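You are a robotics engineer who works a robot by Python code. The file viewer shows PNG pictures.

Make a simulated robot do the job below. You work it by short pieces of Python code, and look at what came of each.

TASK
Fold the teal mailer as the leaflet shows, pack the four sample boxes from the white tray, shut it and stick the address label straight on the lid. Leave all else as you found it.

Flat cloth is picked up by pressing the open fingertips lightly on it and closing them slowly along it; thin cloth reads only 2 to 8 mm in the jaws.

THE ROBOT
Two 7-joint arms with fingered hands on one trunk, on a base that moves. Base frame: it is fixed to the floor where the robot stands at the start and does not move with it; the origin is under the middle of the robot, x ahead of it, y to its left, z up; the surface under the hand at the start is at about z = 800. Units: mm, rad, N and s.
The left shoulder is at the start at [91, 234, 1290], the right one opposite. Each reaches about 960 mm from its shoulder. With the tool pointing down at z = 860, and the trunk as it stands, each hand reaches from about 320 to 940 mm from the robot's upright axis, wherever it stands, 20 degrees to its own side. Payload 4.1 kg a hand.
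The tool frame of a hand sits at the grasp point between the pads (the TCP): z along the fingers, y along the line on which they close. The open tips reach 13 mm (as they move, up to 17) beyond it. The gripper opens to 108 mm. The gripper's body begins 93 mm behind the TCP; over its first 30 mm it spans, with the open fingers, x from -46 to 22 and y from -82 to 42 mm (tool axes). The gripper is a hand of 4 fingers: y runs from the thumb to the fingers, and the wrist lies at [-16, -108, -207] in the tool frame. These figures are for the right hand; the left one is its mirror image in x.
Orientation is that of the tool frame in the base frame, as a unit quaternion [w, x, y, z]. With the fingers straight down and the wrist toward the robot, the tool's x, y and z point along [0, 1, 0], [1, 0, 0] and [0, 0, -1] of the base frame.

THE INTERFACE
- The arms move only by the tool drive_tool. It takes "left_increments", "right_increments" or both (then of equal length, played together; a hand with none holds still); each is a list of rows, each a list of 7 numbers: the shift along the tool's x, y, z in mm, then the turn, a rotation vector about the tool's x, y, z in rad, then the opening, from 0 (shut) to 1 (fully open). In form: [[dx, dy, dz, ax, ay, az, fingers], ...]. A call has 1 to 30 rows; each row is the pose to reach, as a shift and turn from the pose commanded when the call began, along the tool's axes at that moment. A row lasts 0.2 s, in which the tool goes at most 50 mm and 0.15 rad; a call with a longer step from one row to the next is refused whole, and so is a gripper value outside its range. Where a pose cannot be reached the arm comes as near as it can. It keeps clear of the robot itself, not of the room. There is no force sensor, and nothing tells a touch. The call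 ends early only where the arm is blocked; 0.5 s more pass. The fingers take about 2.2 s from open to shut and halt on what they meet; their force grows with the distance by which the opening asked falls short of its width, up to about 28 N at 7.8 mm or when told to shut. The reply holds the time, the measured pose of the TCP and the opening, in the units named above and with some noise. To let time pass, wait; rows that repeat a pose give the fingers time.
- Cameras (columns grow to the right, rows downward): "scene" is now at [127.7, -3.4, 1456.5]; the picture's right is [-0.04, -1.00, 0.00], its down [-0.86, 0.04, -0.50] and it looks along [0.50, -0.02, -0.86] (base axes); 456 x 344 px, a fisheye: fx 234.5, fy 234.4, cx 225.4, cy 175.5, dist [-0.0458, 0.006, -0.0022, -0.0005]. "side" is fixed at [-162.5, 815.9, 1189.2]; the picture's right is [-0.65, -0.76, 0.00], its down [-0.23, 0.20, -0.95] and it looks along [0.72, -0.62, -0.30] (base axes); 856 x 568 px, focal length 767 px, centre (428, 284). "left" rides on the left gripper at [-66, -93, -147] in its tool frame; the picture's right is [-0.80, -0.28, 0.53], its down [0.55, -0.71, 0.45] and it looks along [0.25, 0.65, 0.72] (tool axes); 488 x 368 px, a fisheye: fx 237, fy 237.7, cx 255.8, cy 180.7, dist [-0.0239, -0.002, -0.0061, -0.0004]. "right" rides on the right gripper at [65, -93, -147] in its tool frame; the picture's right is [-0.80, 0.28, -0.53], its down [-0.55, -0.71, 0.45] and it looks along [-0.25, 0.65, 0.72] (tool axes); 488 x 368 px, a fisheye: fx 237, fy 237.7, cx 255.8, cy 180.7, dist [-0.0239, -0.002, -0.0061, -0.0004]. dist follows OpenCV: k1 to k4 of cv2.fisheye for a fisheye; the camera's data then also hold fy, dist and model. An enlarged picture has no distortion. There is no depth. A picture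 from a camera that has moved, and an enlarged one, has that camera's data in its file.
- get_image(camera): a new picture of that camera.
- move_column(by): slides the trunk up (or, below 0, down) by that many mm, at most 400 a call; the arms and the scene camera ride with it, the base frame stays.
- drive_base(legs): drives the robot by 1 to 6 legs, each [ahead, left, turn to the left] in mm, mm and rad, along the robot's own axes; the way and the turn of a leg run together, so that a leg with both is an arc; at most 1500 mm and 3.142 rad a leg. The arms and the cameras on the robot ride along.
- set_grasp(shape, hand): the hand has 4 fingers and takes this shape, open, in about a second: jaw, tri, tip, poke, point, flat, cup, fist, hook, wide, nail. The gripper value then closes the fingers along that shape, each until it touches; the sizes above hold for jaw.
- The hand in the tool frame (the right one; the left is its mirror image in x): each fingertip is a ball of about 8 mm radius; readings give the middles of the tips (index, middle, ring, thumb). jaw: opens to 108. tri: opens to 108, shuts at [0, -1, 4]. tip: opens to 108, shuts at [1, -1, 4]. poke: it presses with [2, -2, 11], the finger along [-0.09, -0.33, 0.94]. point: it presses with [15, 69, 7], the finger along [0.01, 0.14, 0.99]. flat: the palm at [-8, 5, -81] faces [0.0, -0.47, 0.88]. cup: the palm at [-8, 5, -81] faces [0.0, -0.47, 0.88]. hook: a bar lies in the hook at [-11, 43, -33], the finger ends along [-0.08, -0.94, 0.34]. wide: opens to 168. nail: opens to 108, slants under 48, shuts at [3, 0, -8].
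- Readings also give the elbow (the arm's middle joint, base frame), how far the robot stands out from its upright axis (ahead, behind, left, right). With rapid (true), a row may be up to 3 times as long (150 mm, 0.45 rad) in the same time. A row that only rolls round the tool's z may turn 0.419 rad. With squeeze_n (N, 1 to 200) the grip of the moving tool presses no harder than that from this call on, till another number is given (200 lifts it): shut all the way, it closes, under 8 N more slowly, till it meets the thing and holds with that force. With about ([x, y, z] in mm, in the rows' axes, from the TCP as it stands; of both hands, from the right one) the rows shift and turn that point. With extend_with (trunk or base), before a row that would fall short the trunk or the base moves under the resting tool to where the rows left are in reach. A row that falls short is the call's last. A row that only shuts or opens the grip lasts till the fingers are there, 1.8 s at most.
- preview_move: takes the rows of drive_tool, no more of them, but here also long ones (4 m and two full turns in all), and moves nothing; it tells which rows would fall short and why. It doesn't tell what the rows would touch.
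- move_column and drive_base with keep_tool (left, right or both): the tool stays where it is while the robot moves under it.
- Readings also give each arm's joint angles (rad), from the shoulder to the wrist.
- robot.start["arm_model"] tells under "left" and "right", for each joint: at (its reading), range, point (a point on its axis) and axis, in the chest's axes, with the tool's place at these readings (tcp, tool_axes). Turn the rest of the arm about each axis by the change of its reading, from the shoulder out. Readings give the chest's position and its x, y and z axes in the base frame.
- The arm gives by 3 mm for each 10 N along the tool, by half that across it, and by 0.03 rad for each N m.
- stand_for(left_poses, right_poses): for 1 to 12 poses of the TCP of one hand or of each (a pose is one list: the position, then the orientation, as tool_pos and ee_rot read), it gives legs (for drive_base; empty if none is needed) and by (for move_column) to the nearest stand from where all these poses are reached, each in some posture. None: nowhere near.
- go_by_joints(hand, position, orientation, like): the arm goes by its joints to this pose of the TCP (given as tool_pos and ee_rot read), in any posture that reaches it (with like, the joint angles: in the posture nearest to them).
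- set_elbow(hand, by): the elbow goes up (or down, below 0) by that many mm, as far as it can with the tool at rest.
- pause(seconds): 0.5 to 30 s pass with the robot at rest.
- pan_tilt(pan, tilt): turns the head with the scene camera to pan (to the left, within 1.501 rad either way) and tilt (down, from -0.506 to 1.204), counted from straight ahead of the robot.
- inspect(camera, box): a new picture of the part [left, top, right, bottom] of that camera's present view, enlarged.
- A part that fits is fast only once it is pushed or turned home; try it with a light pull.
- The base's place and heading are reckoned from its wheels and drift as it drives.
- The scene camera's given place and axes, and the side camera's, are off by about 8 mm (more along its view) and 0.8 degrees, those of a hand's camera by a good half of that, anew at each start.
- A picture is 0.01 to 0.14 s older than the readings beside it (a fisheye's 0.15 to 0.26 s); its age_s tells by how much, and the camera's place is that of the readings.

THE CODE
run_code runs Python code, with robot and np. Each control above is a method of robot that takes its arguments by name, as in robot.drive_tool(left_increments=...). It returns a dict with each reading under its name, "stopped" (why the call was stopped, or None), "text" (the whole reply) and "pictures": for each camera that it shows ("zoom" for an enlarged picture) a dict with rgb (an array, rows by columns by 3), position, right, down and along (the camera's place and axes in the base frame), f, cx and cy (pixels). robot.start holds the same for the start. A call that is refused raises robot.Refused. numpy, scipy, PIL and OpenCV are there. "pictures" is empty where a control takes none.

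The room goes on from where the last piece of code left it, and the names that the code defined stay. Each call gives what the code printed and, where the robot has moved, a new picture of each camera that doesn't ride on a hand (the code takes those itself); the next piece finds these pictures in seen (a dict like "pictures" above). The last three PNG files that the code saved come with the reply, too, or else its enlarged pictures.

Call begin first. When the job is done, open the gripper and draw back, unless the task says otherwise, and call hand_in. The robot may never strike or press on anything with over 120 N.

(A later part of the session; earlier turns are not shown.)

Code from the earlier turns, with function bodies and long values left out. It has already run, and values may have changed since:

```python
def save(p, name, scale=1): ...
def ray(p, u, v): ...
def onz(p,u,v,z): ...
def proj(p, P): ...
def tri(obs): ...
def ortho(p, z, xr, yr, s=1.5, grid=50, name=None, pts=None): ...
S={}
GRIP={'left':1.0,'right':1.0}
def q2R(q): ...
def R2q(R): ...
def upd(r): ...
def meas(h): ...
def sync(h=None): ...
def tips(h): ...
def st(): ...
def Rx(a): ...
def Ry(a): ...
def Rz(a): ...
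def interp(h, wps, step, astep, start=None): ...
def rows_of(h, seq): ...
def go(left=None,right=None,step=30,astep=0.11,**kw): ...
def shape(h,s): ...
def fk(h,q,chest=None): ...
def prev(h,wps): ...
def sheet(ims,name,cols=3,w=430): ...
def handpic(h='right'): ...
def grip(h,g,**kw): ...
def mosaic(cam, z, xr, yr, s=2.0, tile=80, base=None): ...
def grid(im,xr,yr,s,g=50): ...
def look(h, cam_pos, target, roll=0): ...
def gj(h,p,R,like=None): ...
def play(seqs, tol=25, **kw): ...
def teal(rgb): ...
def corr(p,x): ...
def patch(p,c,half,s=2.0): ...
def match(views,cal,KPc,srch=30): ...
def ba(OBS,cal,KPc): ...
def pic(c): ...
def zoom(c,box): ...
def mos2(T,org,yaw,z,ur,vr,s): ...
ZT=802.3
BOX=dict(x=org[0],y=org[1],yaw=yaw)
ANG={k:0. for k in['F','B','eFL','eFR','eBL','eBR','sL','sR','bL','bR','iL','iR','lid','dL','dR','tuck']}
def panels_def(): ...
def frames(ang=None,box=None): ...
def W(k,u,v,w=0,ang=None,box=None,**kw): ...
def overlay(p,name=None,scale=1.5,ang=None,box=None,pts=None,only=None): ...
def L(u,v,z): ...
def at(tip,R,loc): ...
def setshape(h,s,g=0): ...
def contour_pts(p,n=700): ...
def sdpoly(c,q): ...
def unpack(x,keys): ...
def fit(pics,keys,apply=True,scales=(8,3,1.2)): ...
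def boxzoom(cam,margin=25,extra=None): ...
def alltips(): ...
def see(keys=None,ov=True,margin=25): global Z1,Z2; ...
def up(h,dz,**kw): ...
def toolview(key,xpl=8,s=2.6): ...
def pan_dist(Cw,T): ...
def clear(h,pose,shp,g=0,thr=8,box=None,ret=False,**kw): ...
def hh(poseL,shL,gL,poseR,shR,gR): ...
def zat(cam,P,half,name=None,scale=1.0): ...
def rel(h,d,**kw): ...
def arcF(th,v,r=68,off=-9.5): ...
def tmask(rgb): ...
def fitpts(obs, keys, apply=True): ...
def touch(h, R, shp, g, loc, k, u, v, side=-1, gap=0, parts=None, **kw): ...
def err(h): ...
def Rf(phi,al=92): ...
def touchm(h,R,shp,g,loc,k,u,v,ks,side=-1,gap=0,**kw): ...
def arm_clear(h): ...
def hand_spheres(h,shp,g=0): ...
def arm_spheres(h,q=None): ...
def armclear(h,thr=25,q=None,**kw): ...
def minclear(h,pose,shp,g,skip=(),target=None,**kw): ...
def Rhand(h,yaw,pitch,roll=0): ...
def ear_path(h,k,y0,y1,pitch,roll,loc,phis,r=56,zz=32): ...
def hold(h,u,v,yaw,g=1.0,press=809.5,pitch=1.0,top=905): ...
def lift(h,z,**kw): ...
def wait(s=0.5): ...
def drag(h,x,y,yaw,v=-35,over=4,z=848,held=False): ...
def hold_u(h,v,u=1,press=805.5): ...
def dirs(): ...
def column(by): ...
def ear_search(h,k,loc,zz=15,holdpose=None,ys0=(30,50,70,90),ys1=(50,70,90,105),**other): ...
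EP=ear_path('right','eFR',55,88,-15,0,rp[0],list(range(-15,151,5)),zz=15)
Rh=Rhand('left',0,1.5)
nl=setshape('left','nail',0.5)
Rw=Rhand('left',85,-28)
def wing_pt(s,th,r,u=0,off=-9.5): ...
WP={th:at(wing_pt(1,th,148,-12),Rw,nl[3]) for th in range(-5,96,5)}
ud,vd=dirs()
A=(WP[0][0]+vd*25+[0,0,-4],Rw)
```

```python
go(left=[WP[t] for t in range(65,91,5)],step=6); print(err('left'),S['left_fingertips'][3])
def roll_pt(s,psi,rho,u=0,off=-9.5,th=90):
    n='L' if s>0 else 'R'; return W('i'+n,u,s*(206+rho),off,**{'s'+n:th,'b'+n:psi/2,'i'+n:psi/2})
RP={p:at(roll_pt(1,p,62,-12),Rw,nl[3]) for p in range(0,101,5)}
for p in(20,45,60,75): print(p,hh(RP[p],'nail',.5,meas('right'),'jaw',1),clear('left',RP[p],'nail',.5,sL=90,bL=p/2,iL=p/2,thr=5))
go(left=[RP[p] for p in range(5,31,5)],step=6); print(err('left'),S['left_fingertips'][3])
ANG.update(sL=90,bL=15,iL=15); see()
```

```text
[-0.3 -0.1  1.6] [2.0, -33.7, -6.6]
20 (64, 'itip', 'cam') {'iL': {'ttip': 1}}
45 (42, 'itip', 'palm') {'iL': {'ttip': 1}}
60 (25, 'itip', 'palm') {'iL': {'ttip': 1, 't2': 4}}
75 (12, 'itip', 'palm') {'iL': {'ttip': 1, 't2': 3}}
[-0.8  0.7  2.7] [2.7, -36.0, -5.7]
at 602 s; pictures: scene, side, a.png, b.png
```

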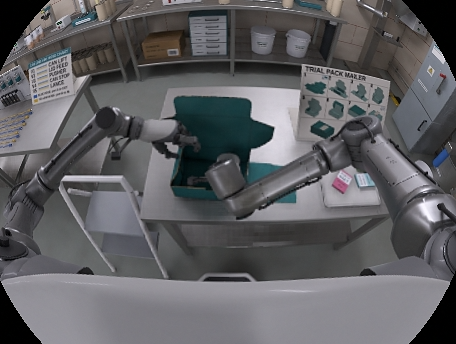

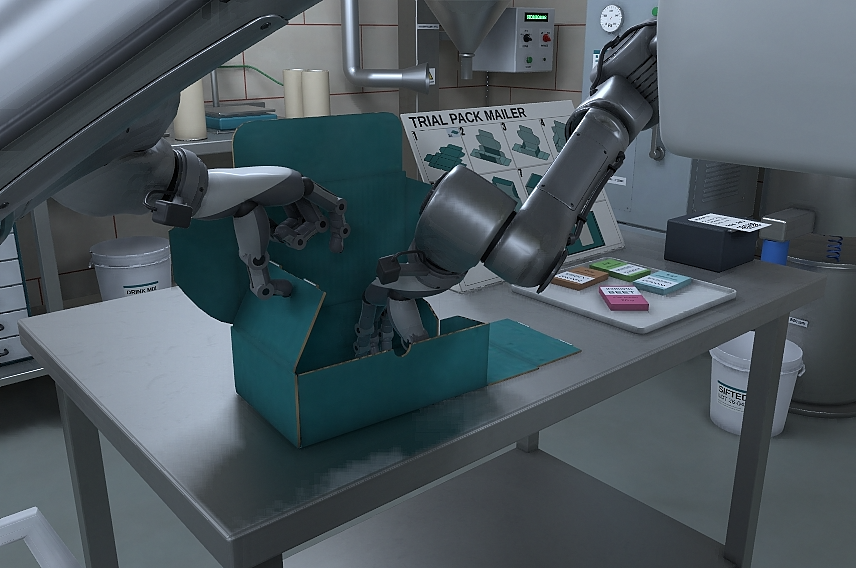

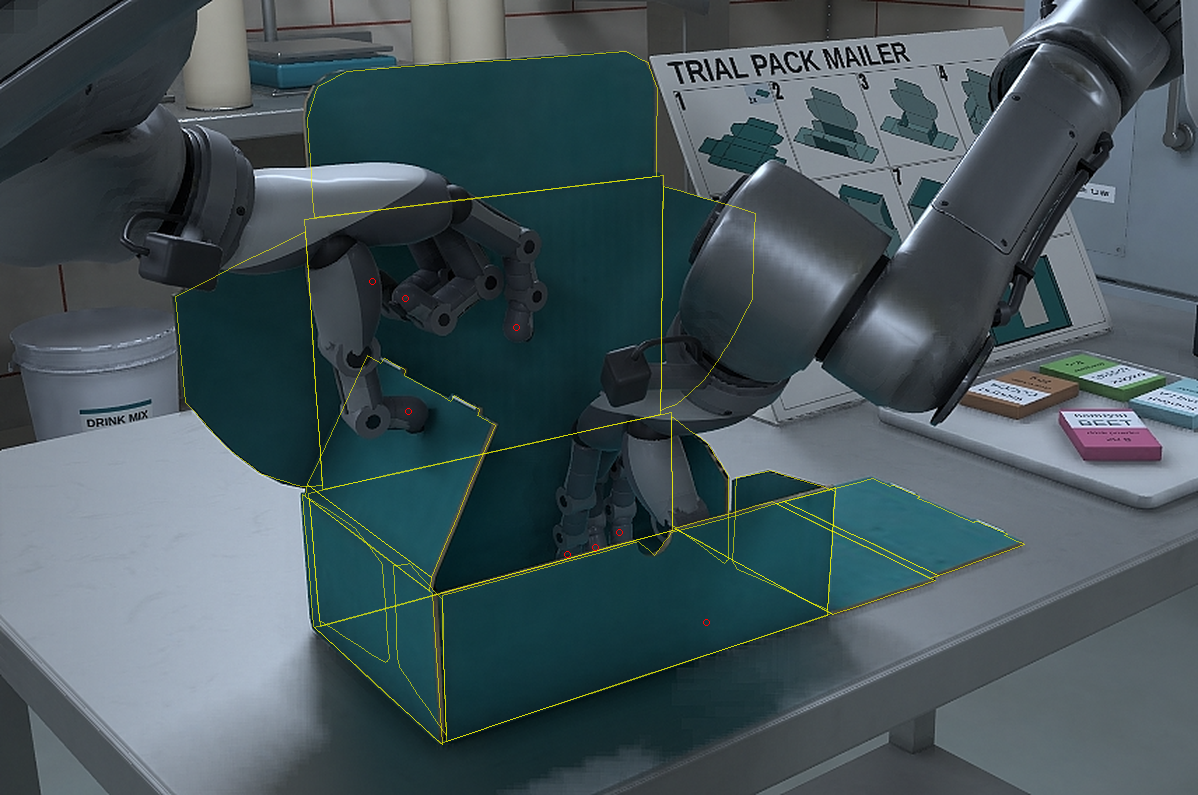

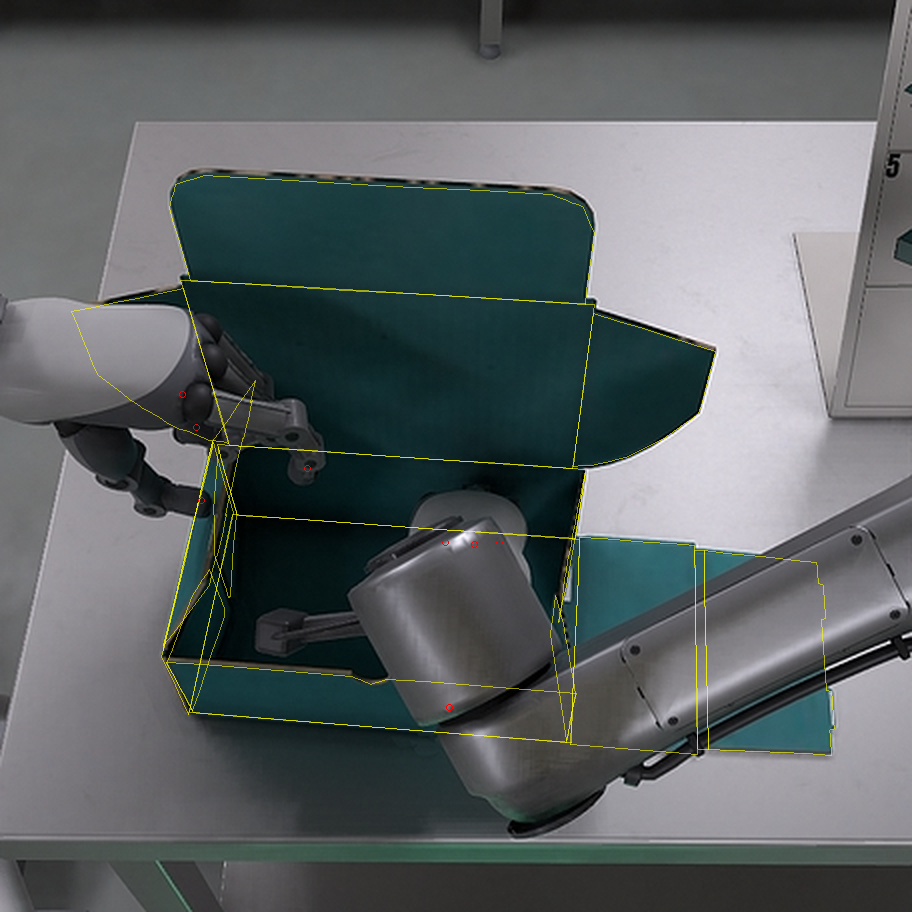

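```python
go(left=[RP[p] for p in range(35,61,5)],step=6); print(err('left'),S['left_fingertips'][3])
ANG.update(bL=30,iL=30); z=zat('side',W('sL',-70,199),72); overlay(z,'c.png',1.2)
go(left=[RP[p] for p in(45,30,15,0)]+[WP[t] for t in(80,70,60,50)]+[(WP[50][0]+vd*30+[0,0,50],Rw)],step=15)
shape('left','jaw'); grip('left',0.55); wait()
ANG.update(sL=50,bL=12,iL=12); see(['sL','bL=iL'])
```

```text
[-2.1  0.6  3. ] [2.1, -34.5, -6.4]
{'sL': 59.1, 'bL=iL': 10.7} inl 0.4 out 0.11
at 611 s; pictures: scene, side, c.png, a.png, b.png
```

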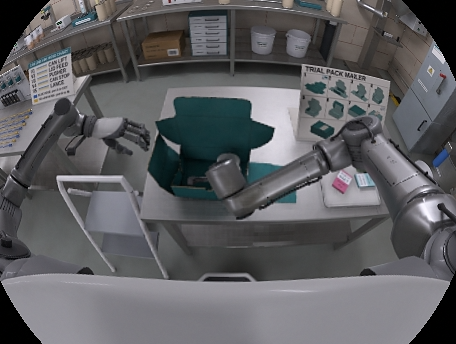

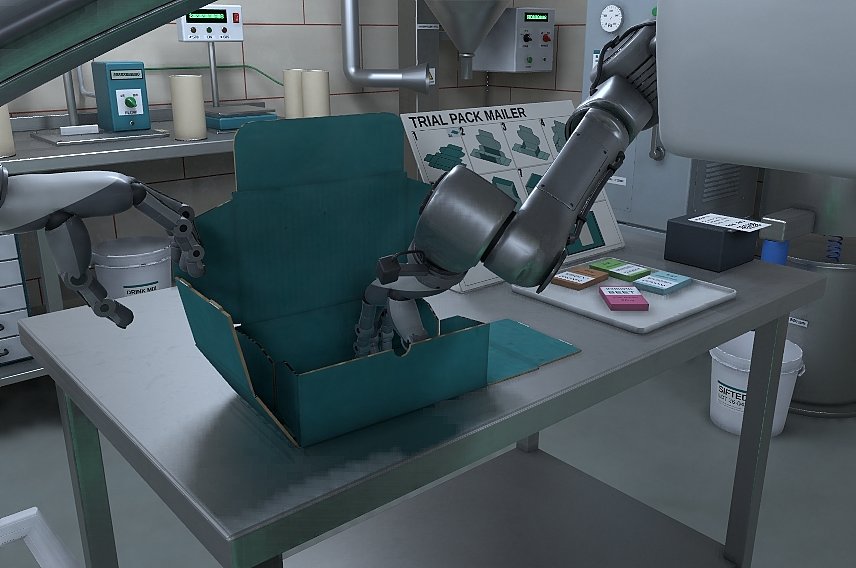

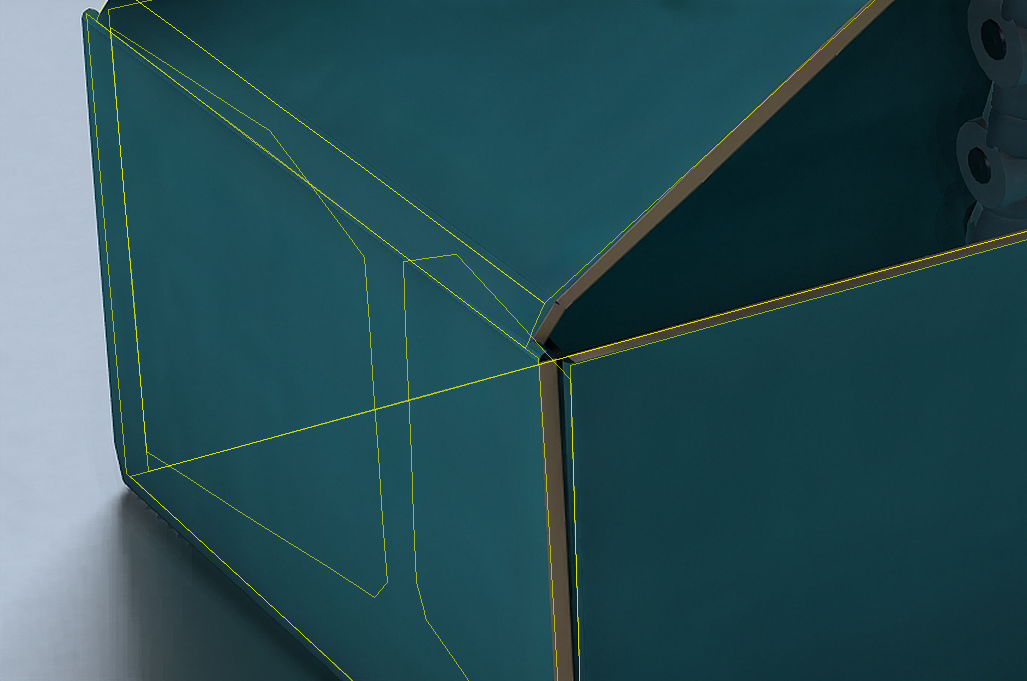

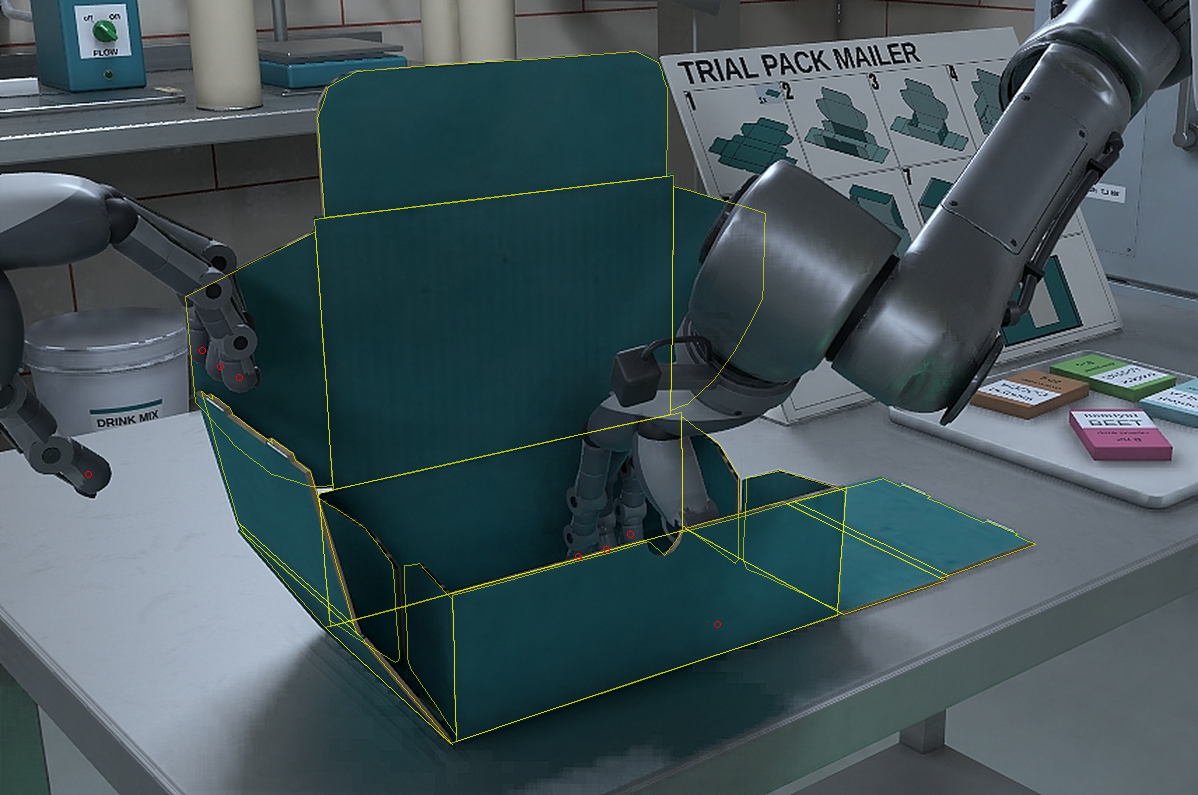

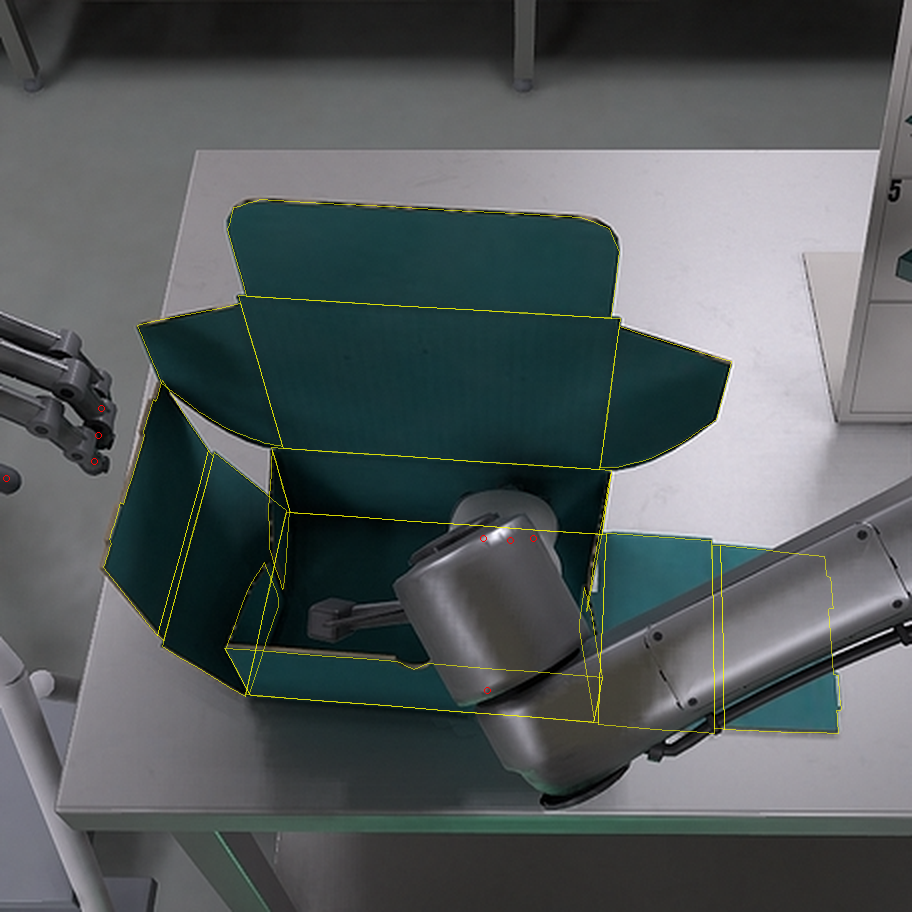

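```python
def toL(P): return Rz(-BOX['yaw'])@(np.array(P)-[BOX['x'],BOX['y'],0])
def roll_pose(h,psi,th=90,u=-8,tgap=0.5):
    s=1 if h=='left' else -1
    rho=np.interp(psi,[0,60,120,180],[58,56,50,44])
    f=toL(roll_pt(s,psi,rho,u,-9.5,th)); fv,fz=f[1]*s,f[2]
    if psi<=70:
        pitch=-33; d=77
    else:
        tv=121+9.5+tgap; tz=ZT-1.5+np.interp(psi,[70,90,120,150,180],[64,60,52,38,30])
        pitch=-np.degrees(np.arctan2(fz-tz,tv-fv)); d=np.hypot(fz-tz,tv-fv)
    g=max(0,(d-16)/107); R=Rhand(h,90,pitch)
    P=at(L(u,fv*s,fz),R,(0,d/2,4))
    return (P[0],P[1],g),pitch
JP={}
for p in range(20,181,5): JP[p]=roll_pose('left',p)[0]
pre=[roll_pose('left',20,th)[0] for th in(45,55,65,75,85)]
for p in(20,45,70,75,90,120,150,170,180):
    P=JP[p]; print(p,round(roll_pose('left',p)[1]),round(P[2],2),toL(P[0]).round(0),hh(P,'jaw',P[2],meas('right'),'jaw',1),clear('left',P,'jaw',P[2],sL=90,bL=p/2,iL=p/2,thr=2))
print(clear('left',pre[0],'jaw',.57))
prev('left',[pre[0]]+[JP[p] for p in(20,70,120,180)])
```

```text
20 -33 0.57 [ -8. 144. 925.] (88, 'itip', 'cam') {'iL': {'itip': 0, 'mtip': 0, 'm2': 1}}
45 -33 0.57 [ -8. 120. 914.] (76, 'i2', 'cam') {'iL': {'itip': 0, 'mtip': 0}}
70 -33 0.57 [ -8. 103. 895.] (72, 'i1', 'cam') {'iL': {'itip': 0, 'mtip': 0}}
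75 -34 0.58 [ -8. 101. 889.] (72, 'i1', 'cam') {'sL': {'ttip': 1}, 'iL': {'itip': 0, 'mtip': 0}}
90 -26 0.55 [ -8.  99. 881.] (70, 'm2', 'palm') {'sL': {'ttip': 1}, 'iL': {'itip': 0, 'mtip': 0}}
120 -12 0.46 [ -8. 100. 863.] (64, 'm1', 'palm') {'sL': {'ttip': 1}, 'iL': {'itip': 0, 'mtip': 0}}
150 -7 0.3 [ -8. 108. 846.] (74, 'i0', 'cam') {'sL': {'ttip': 1}, 'iL': {'rtip': 1, 'itip': 0, 'mtip': -1}}
170 -6 0.17 [ -8. 115. 839.] (79, 'i0', 'cam') {'sL': {'ttip': 1}, 'iL': {'rtip': 0, 'itip': 0, 'mtip': -1}}
180 -10 0.1 [ -8. 119. 837.] (86, 'i0', 'cam') {'eFL': {'i2': -2, 'itip': -4, 'mtip': 0}, 'eBL': {'rtip': -5, 'mtip': -5, 'm2': -2, 'r2': -3}, 'sL': {'ttip': 1}, 'iL': {'rtip': -1, 'i2': 2, 'itip': 0, 'mtip': 0, 'r2': 1}}
{}
every row is in reach
left fingertips at the last pose, as now bent (base frame): [[475.0, 437.0, 840.0], [494.0, 435.0, 841.0], [511.0, 434.0, 845.0], [495.0, 509.0, 829.0]]
at 611 s; pictures: scene, side
```

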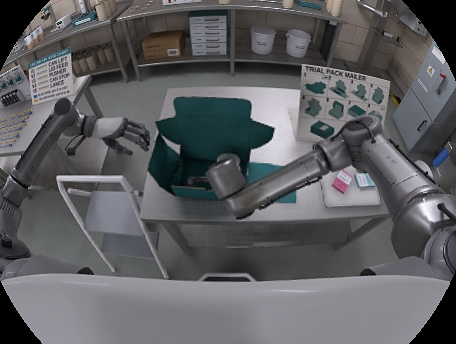

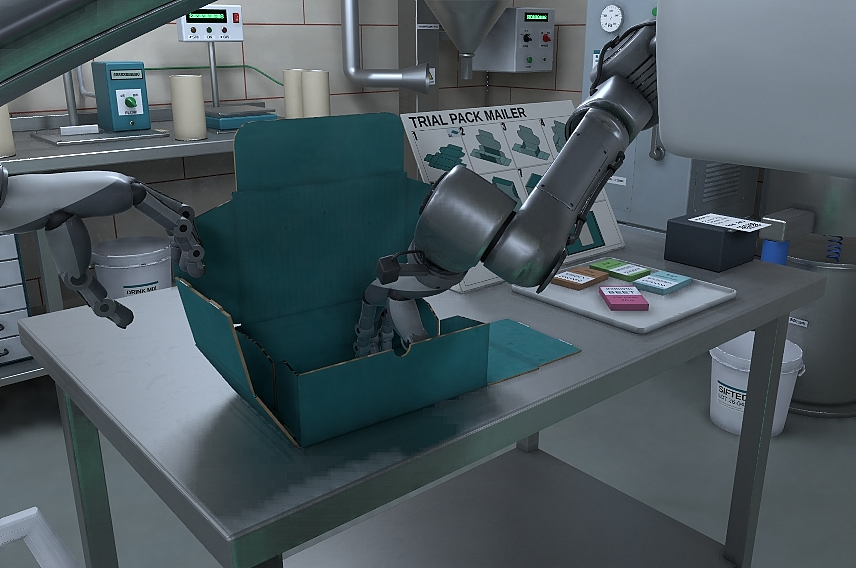

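```python
for p in range(20,91,5): JP[p]=(JP[p][0],JP[p][1],0.56)
pre=[(a,b,0.56) for a,b,c in pre]
go(left=[(pre[0][0]+vd*20+[0,0,60],pre[0][1],0.56),(pre[0][0]+vd*10,pre[0][1],0.56)],step=15); print(armclear('left',thr=50))
go(left=pre+[JP[p] for p in range(20,91,5)],step=8); print(err('left'),S['left_fingertips'])
go(left=[JP[100],JP[110]],step=12); print(err('left'),S['left_fingertips'])
ANG.update(sL=90,bL=55,iL=55); see(); z=zat('side',W('sL',-70,199),90); overlay(z,'c.png',1.2);
```

```text
{}
[-0.8 -0.4  3. ] [[-8.4, 38.6, 3.3], [9.8, 38.7, 4.2], [26.7, 38.2, 0.2], [4.0, -38.0, 3.9]]
[-0.1  3.4  0.9] [[-7.3, 25.1, 2.8], [10.1, 29.7, 2.8], [27.5, 31.4, 1.1], [1.7, -25.9, 1.9]]
at 622 s; pictures: scene, side, a.png, b.png, c.png
```

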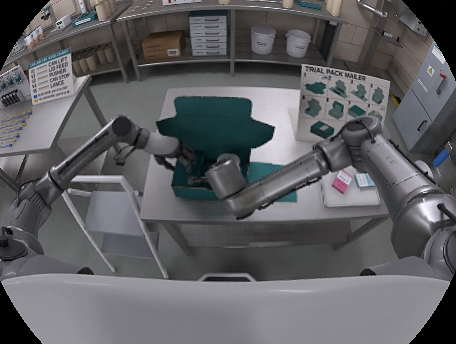

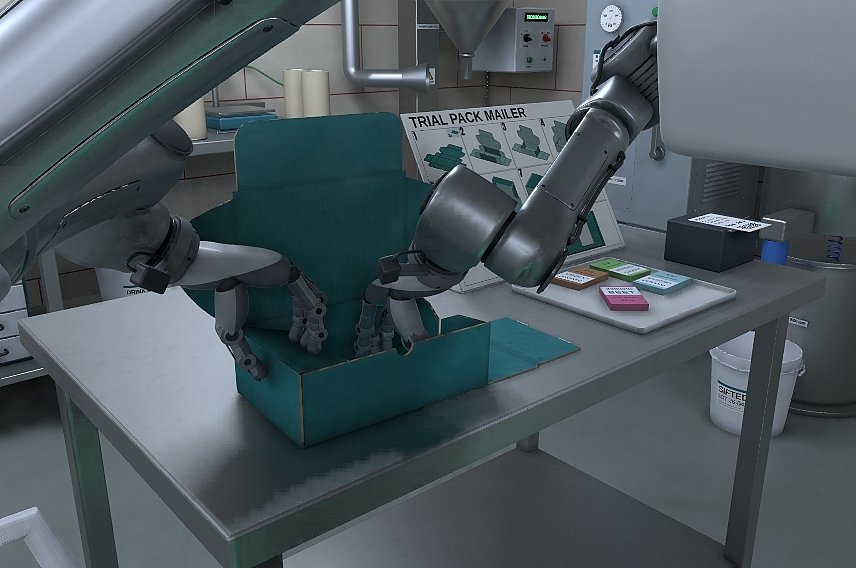

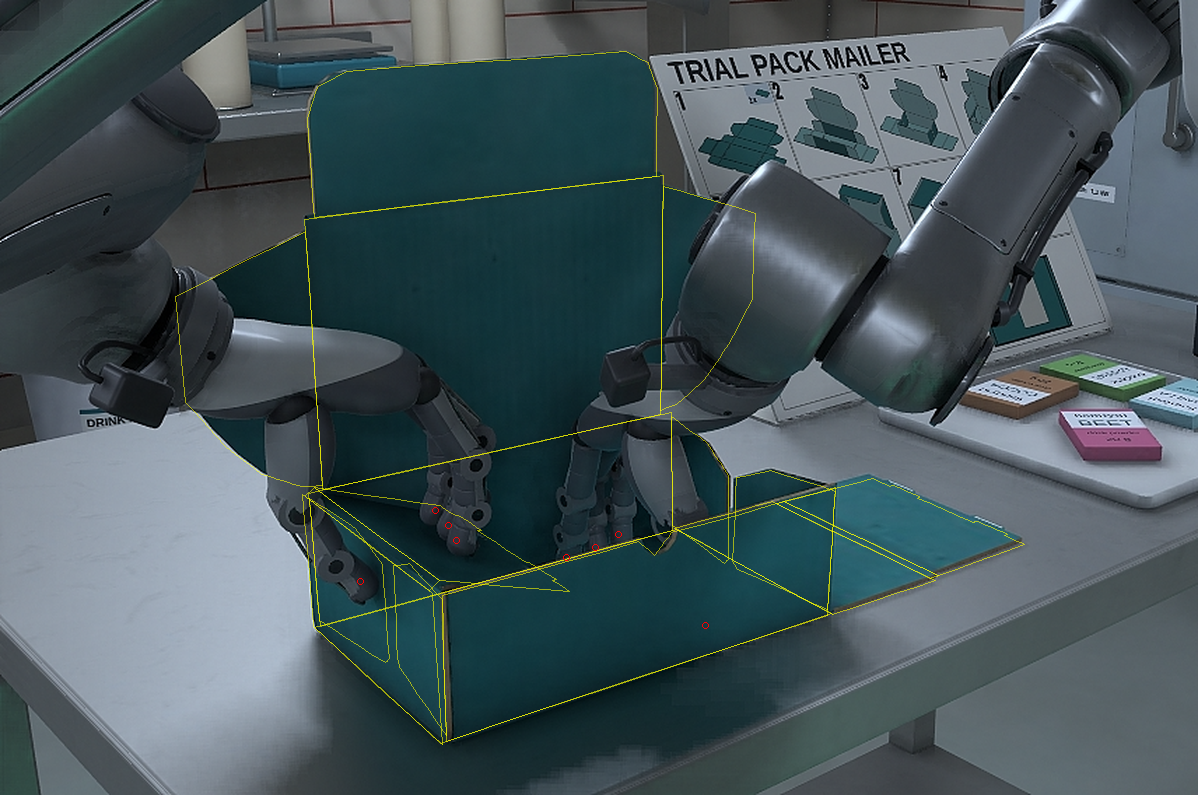

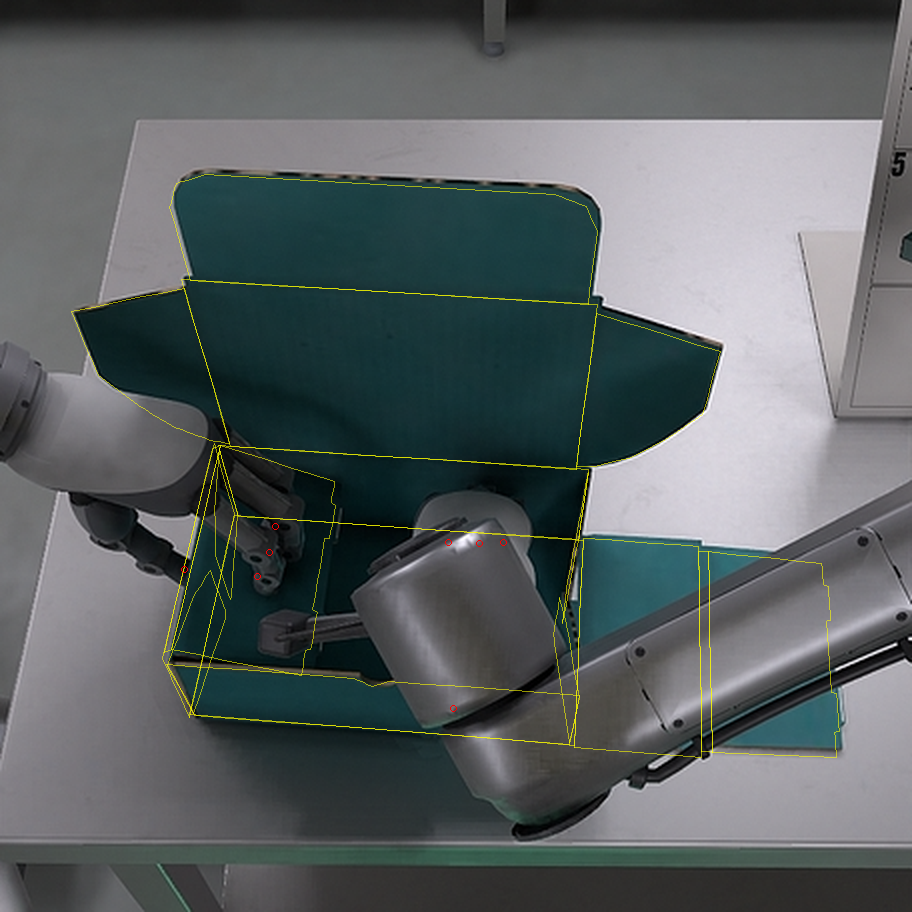

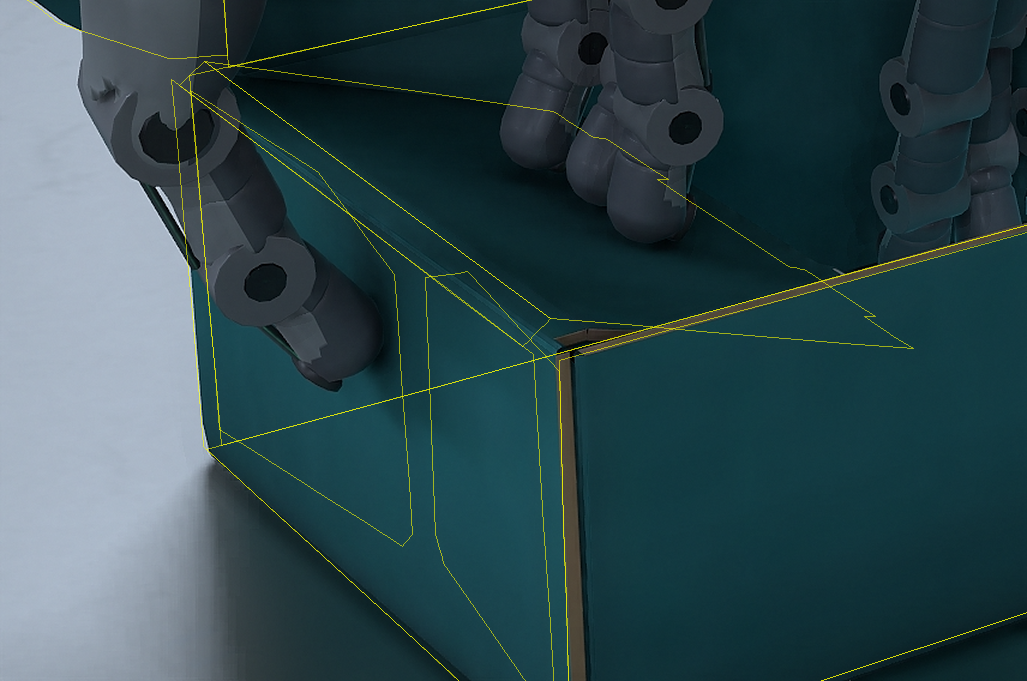

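```python
fit([Z1,Z2],['x','y','yaw','B'])
for p in range(100,181,5): JP[p]=roll_pose('left',p,tgap=3)[0]
go(left=[JP[p] for p in(120,130,140,150)],step=12); print(err('left'),S['left_fingertips'],S['left_finger_gap'],GRIP, [toL(t).round(0) for t in tips('left')])
ANG.update(bL=85,iL=65); see(); z=pic('right'); overlay(z,'c.png',2);
```

```text
{'x': 486.5, 'y': 352.9, 'yaw': -3.7, 'B': 89.3} inl 0.35 out 0.09
[-3.  -0.8  1.4] [[-8.5, 26.9, 3.9], [10.2, 29.1, 3.8], [27.4, 25.8, -0.6], [1.0, -22.2, 2.4]] 38.9 {'left': np.float64(0.32606022784108973), 'right': 1.0} [array([-20.,  81., 847.]), array([ -1.,  78., 847.]), array([ 16.,  82., 851.]), array([-10., 129., 842.])]
at 624 s; pictures: scene, side, a.png, b.png, c.png
```

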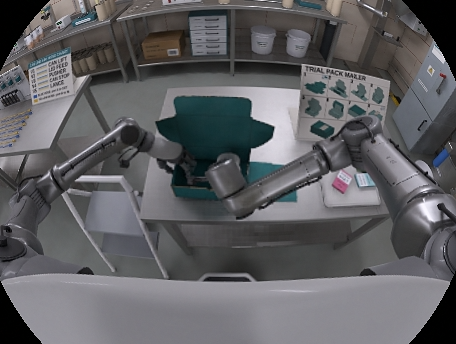

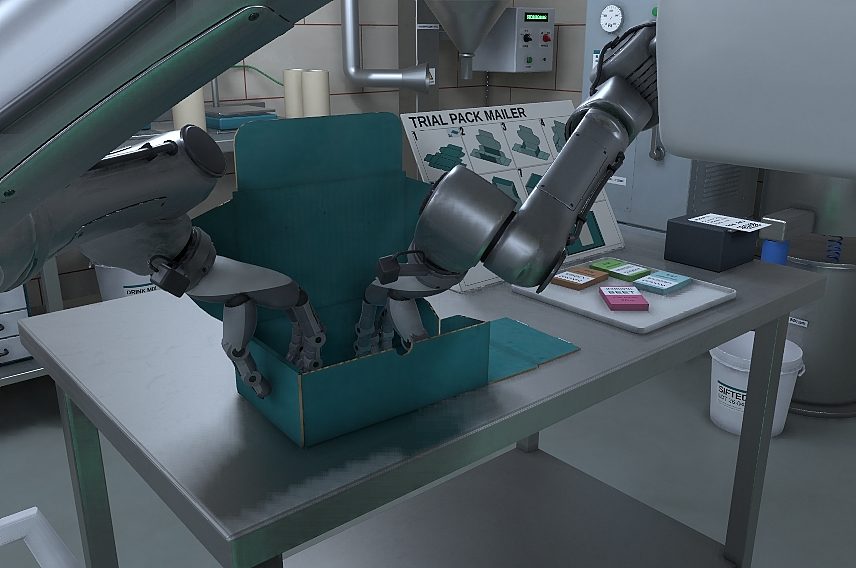

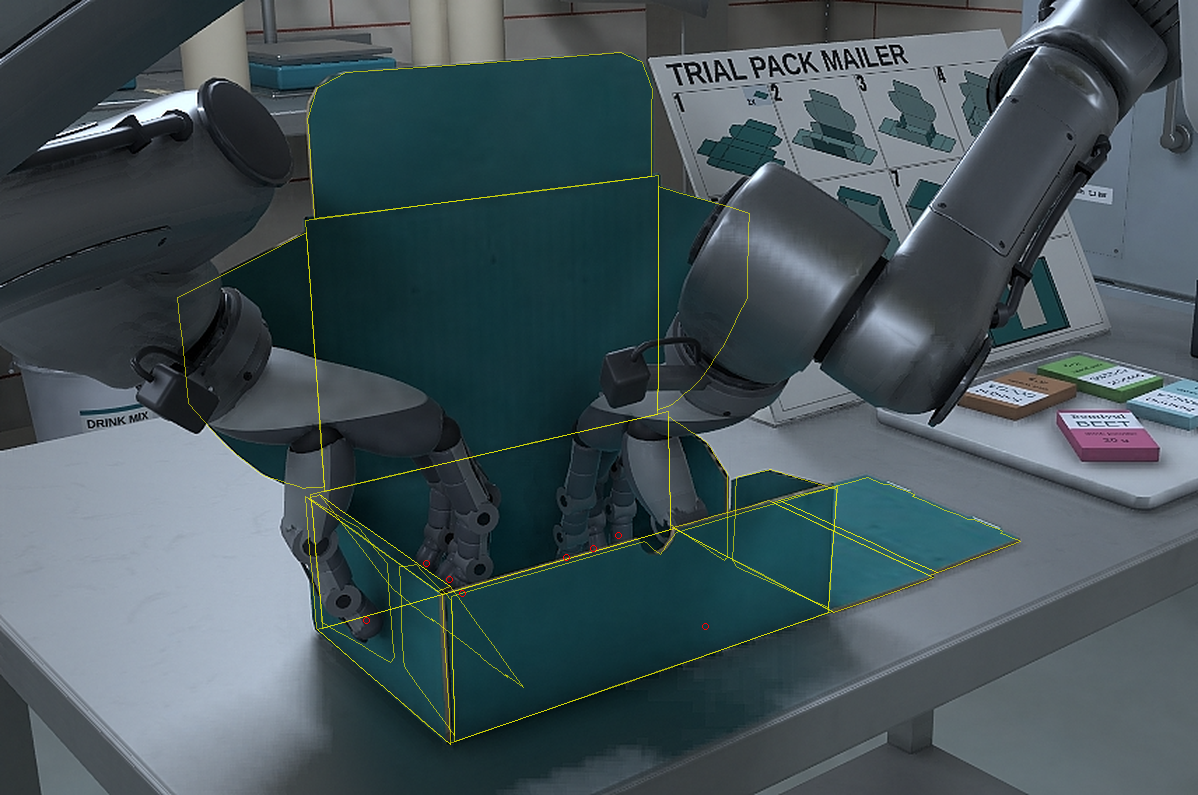

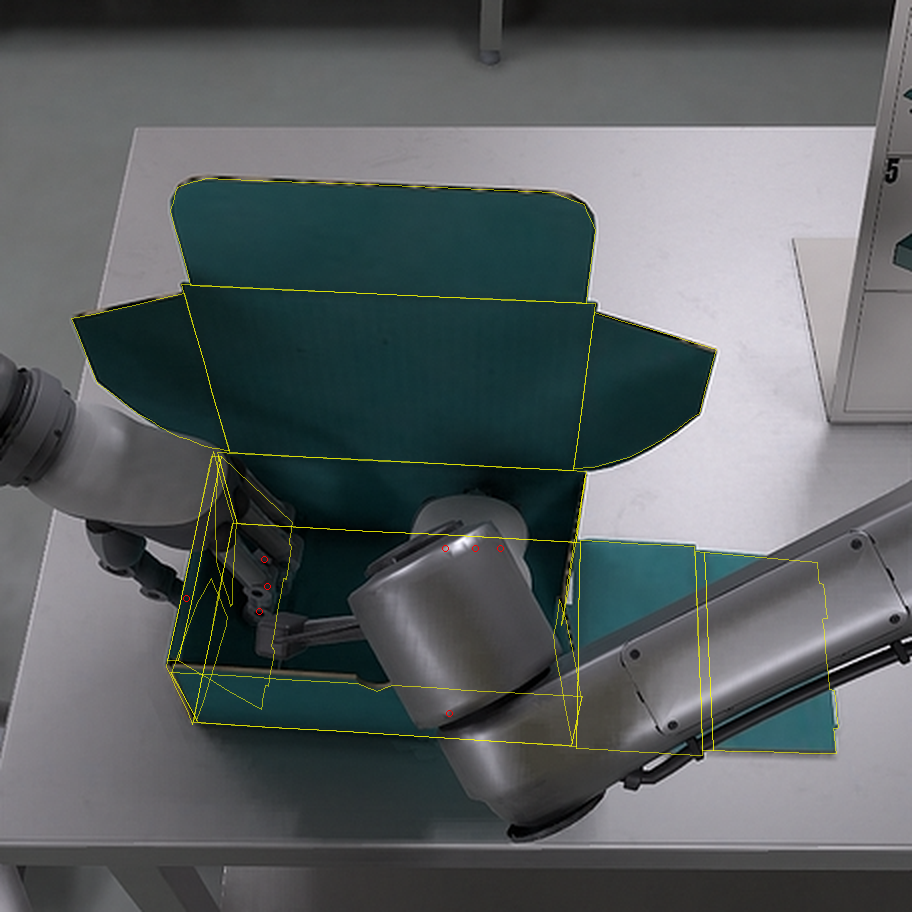

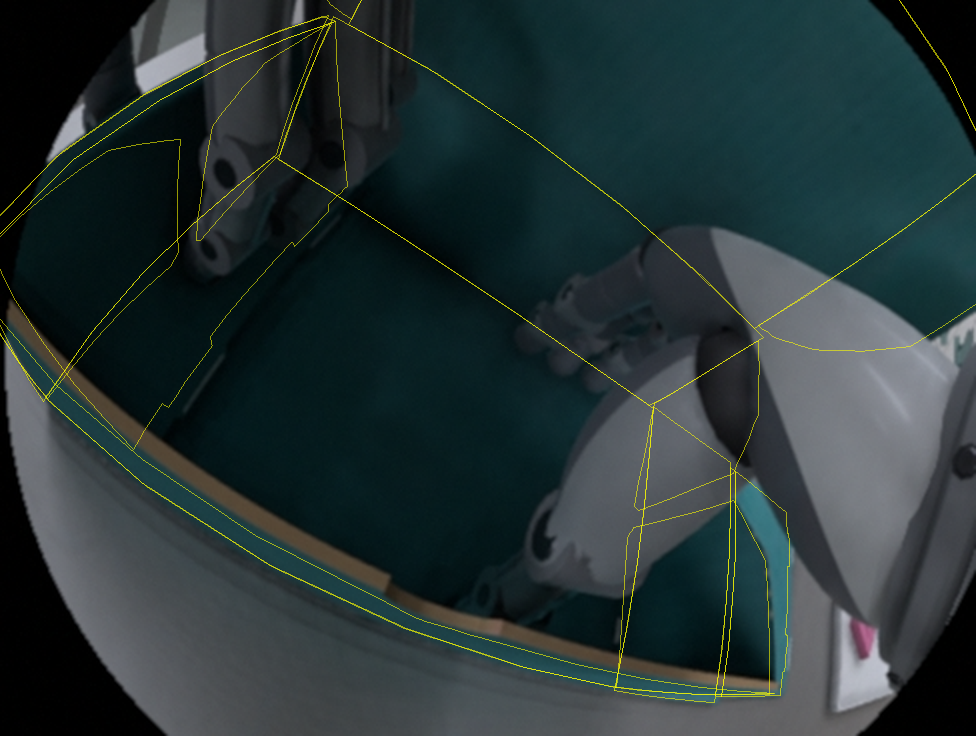

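```python
def bright(p,name,scale=1,gam=0.55):
    a=(255*(p['rgb']/255.)**gam).astype(np.uint8); q=dict(p); q['rgb']=a; save(q,name,scale); return q
for p in range(160,181,10): JP[p]=roll_pose('left',p,tgap=1.5)[0]
go(left=[JP[160],JP[170]],step=8); print(err('left'),S['left_finger_gap'],[toL(t).round(0) for t in tips('left')])
z=zoom('right',[0,20,200,220]); bright(z,'a.png',1.6)
go(left=JP[180],step=8); grip('left',0); wait(1); print(err('left'),S['left_finger_gap'],[toL(t).round(0) for t in tips('left')])
z=zoom('right',[0,20,200,220]); bright(z,'b.png',1.6)
ANG.update(bL=90,iL=90); z=zat('side',W('sL',-40,170),120); save(z,'c.png',1.2);
```

```text
[-1.3 -1.2  3. ] 26.1 [array([-17.,  93., 841.]), array([  1.,  93., 841.]), array([ 18.,  93., 845.]), array([ -8., 126., 839.])]
[-1.4 -2.9  5. ] 22.6 [array([-17.,  95., 842.]), array([  1.,  95., 841.]), array([ 18.,  97., 846.]), array([-10., 126., 840.])]
at 628 s; pictures: scene, side, a.png, b.png, c.png
```

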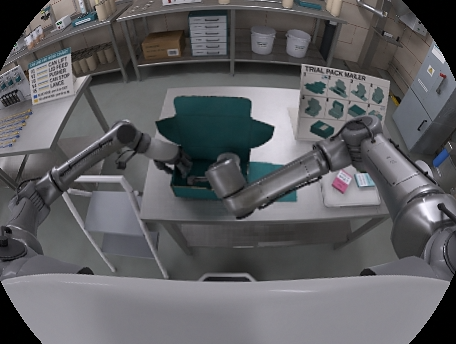

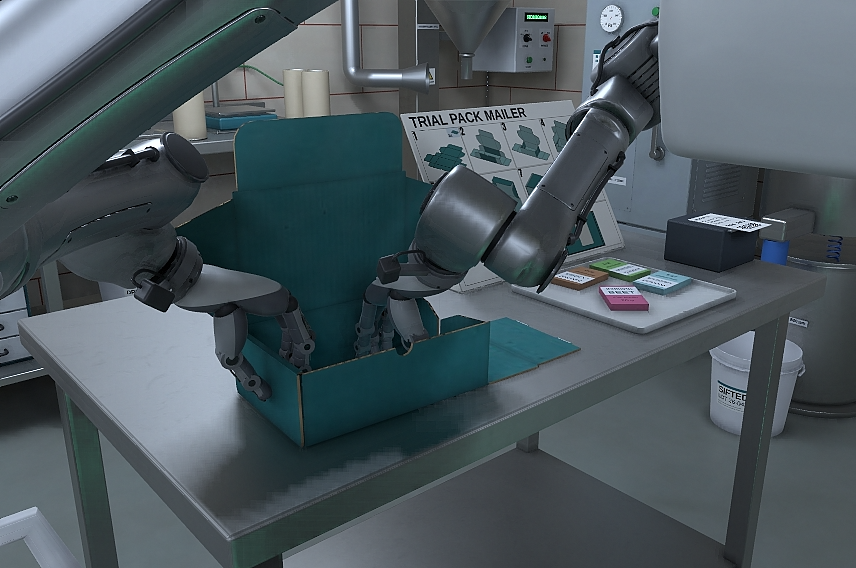

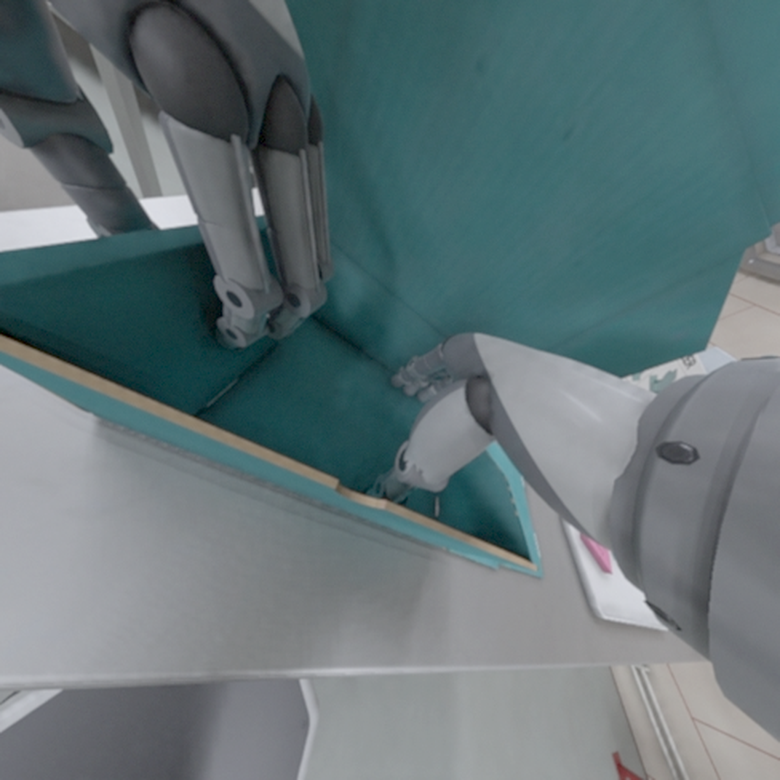

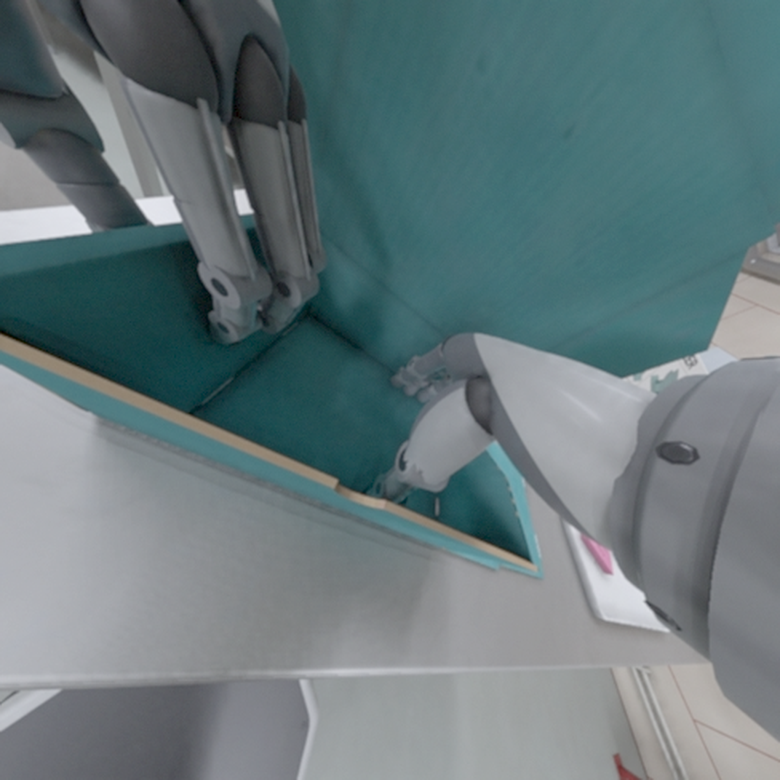

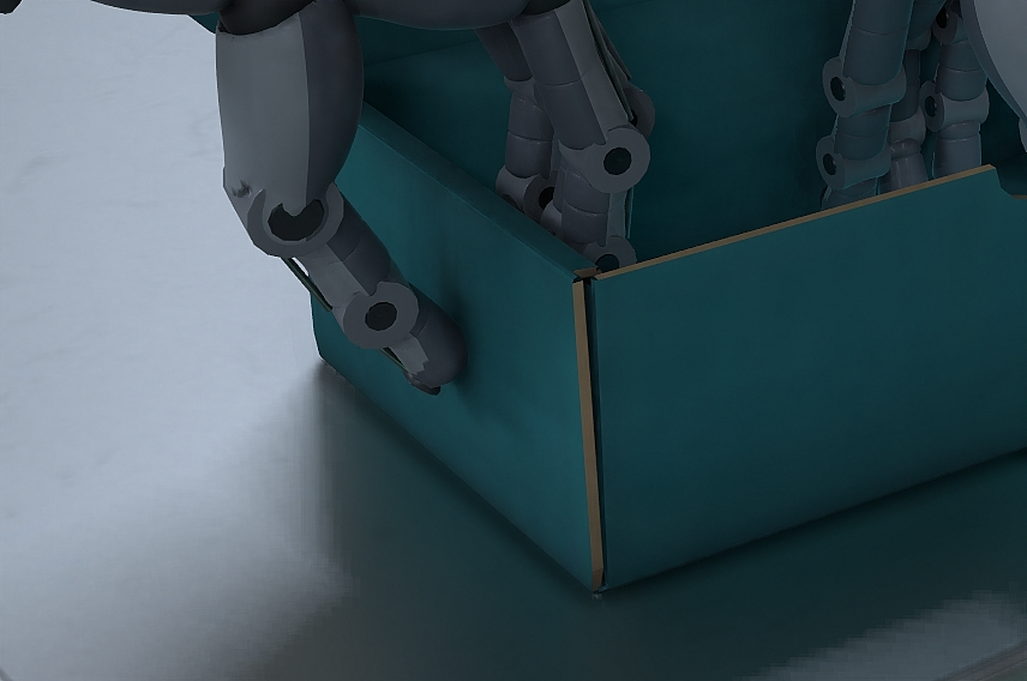

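```python
for i in range(4):
    rel('left',[0,-0.7,2.5],step=1.5); print(err('left'),S['left_finger_gap'],[toL(t).round(0) for t in tips('left')])
z=zoom('right',[70,70,200,200]); bright(z,'b.png',2);
```

```text
[-1.6 -2.5  1.9] 22.3 [array([-18.,  96., 840.]), array([  0.,  95., 840.]), array([ 17.,  97., 844.]), array([-10., 128., 838.])]
[-2.1 -0.9  1.9] 19.3 [array([-19.,  98., 843.]), array([  0.,  99., 845.]), array([ 18.,  99., 848.]), array([-11., 129., 841.])]
[-0.8  1.  -1.2] 15.7 [array([-18., 104., 842.]), array([  0., 103., 843.]), array([ 19., 102., 847.]), array([ -9., 128., 840.])]
[-1.1  0.8 -1.8] 11.3 [array([-16., 106., 844.]), array([  1., 106., 844.]), array([ 18., 105., 848.]), array([ -9., 126., 843.])]
at 632 s; pictures: scene, side, b.png
```

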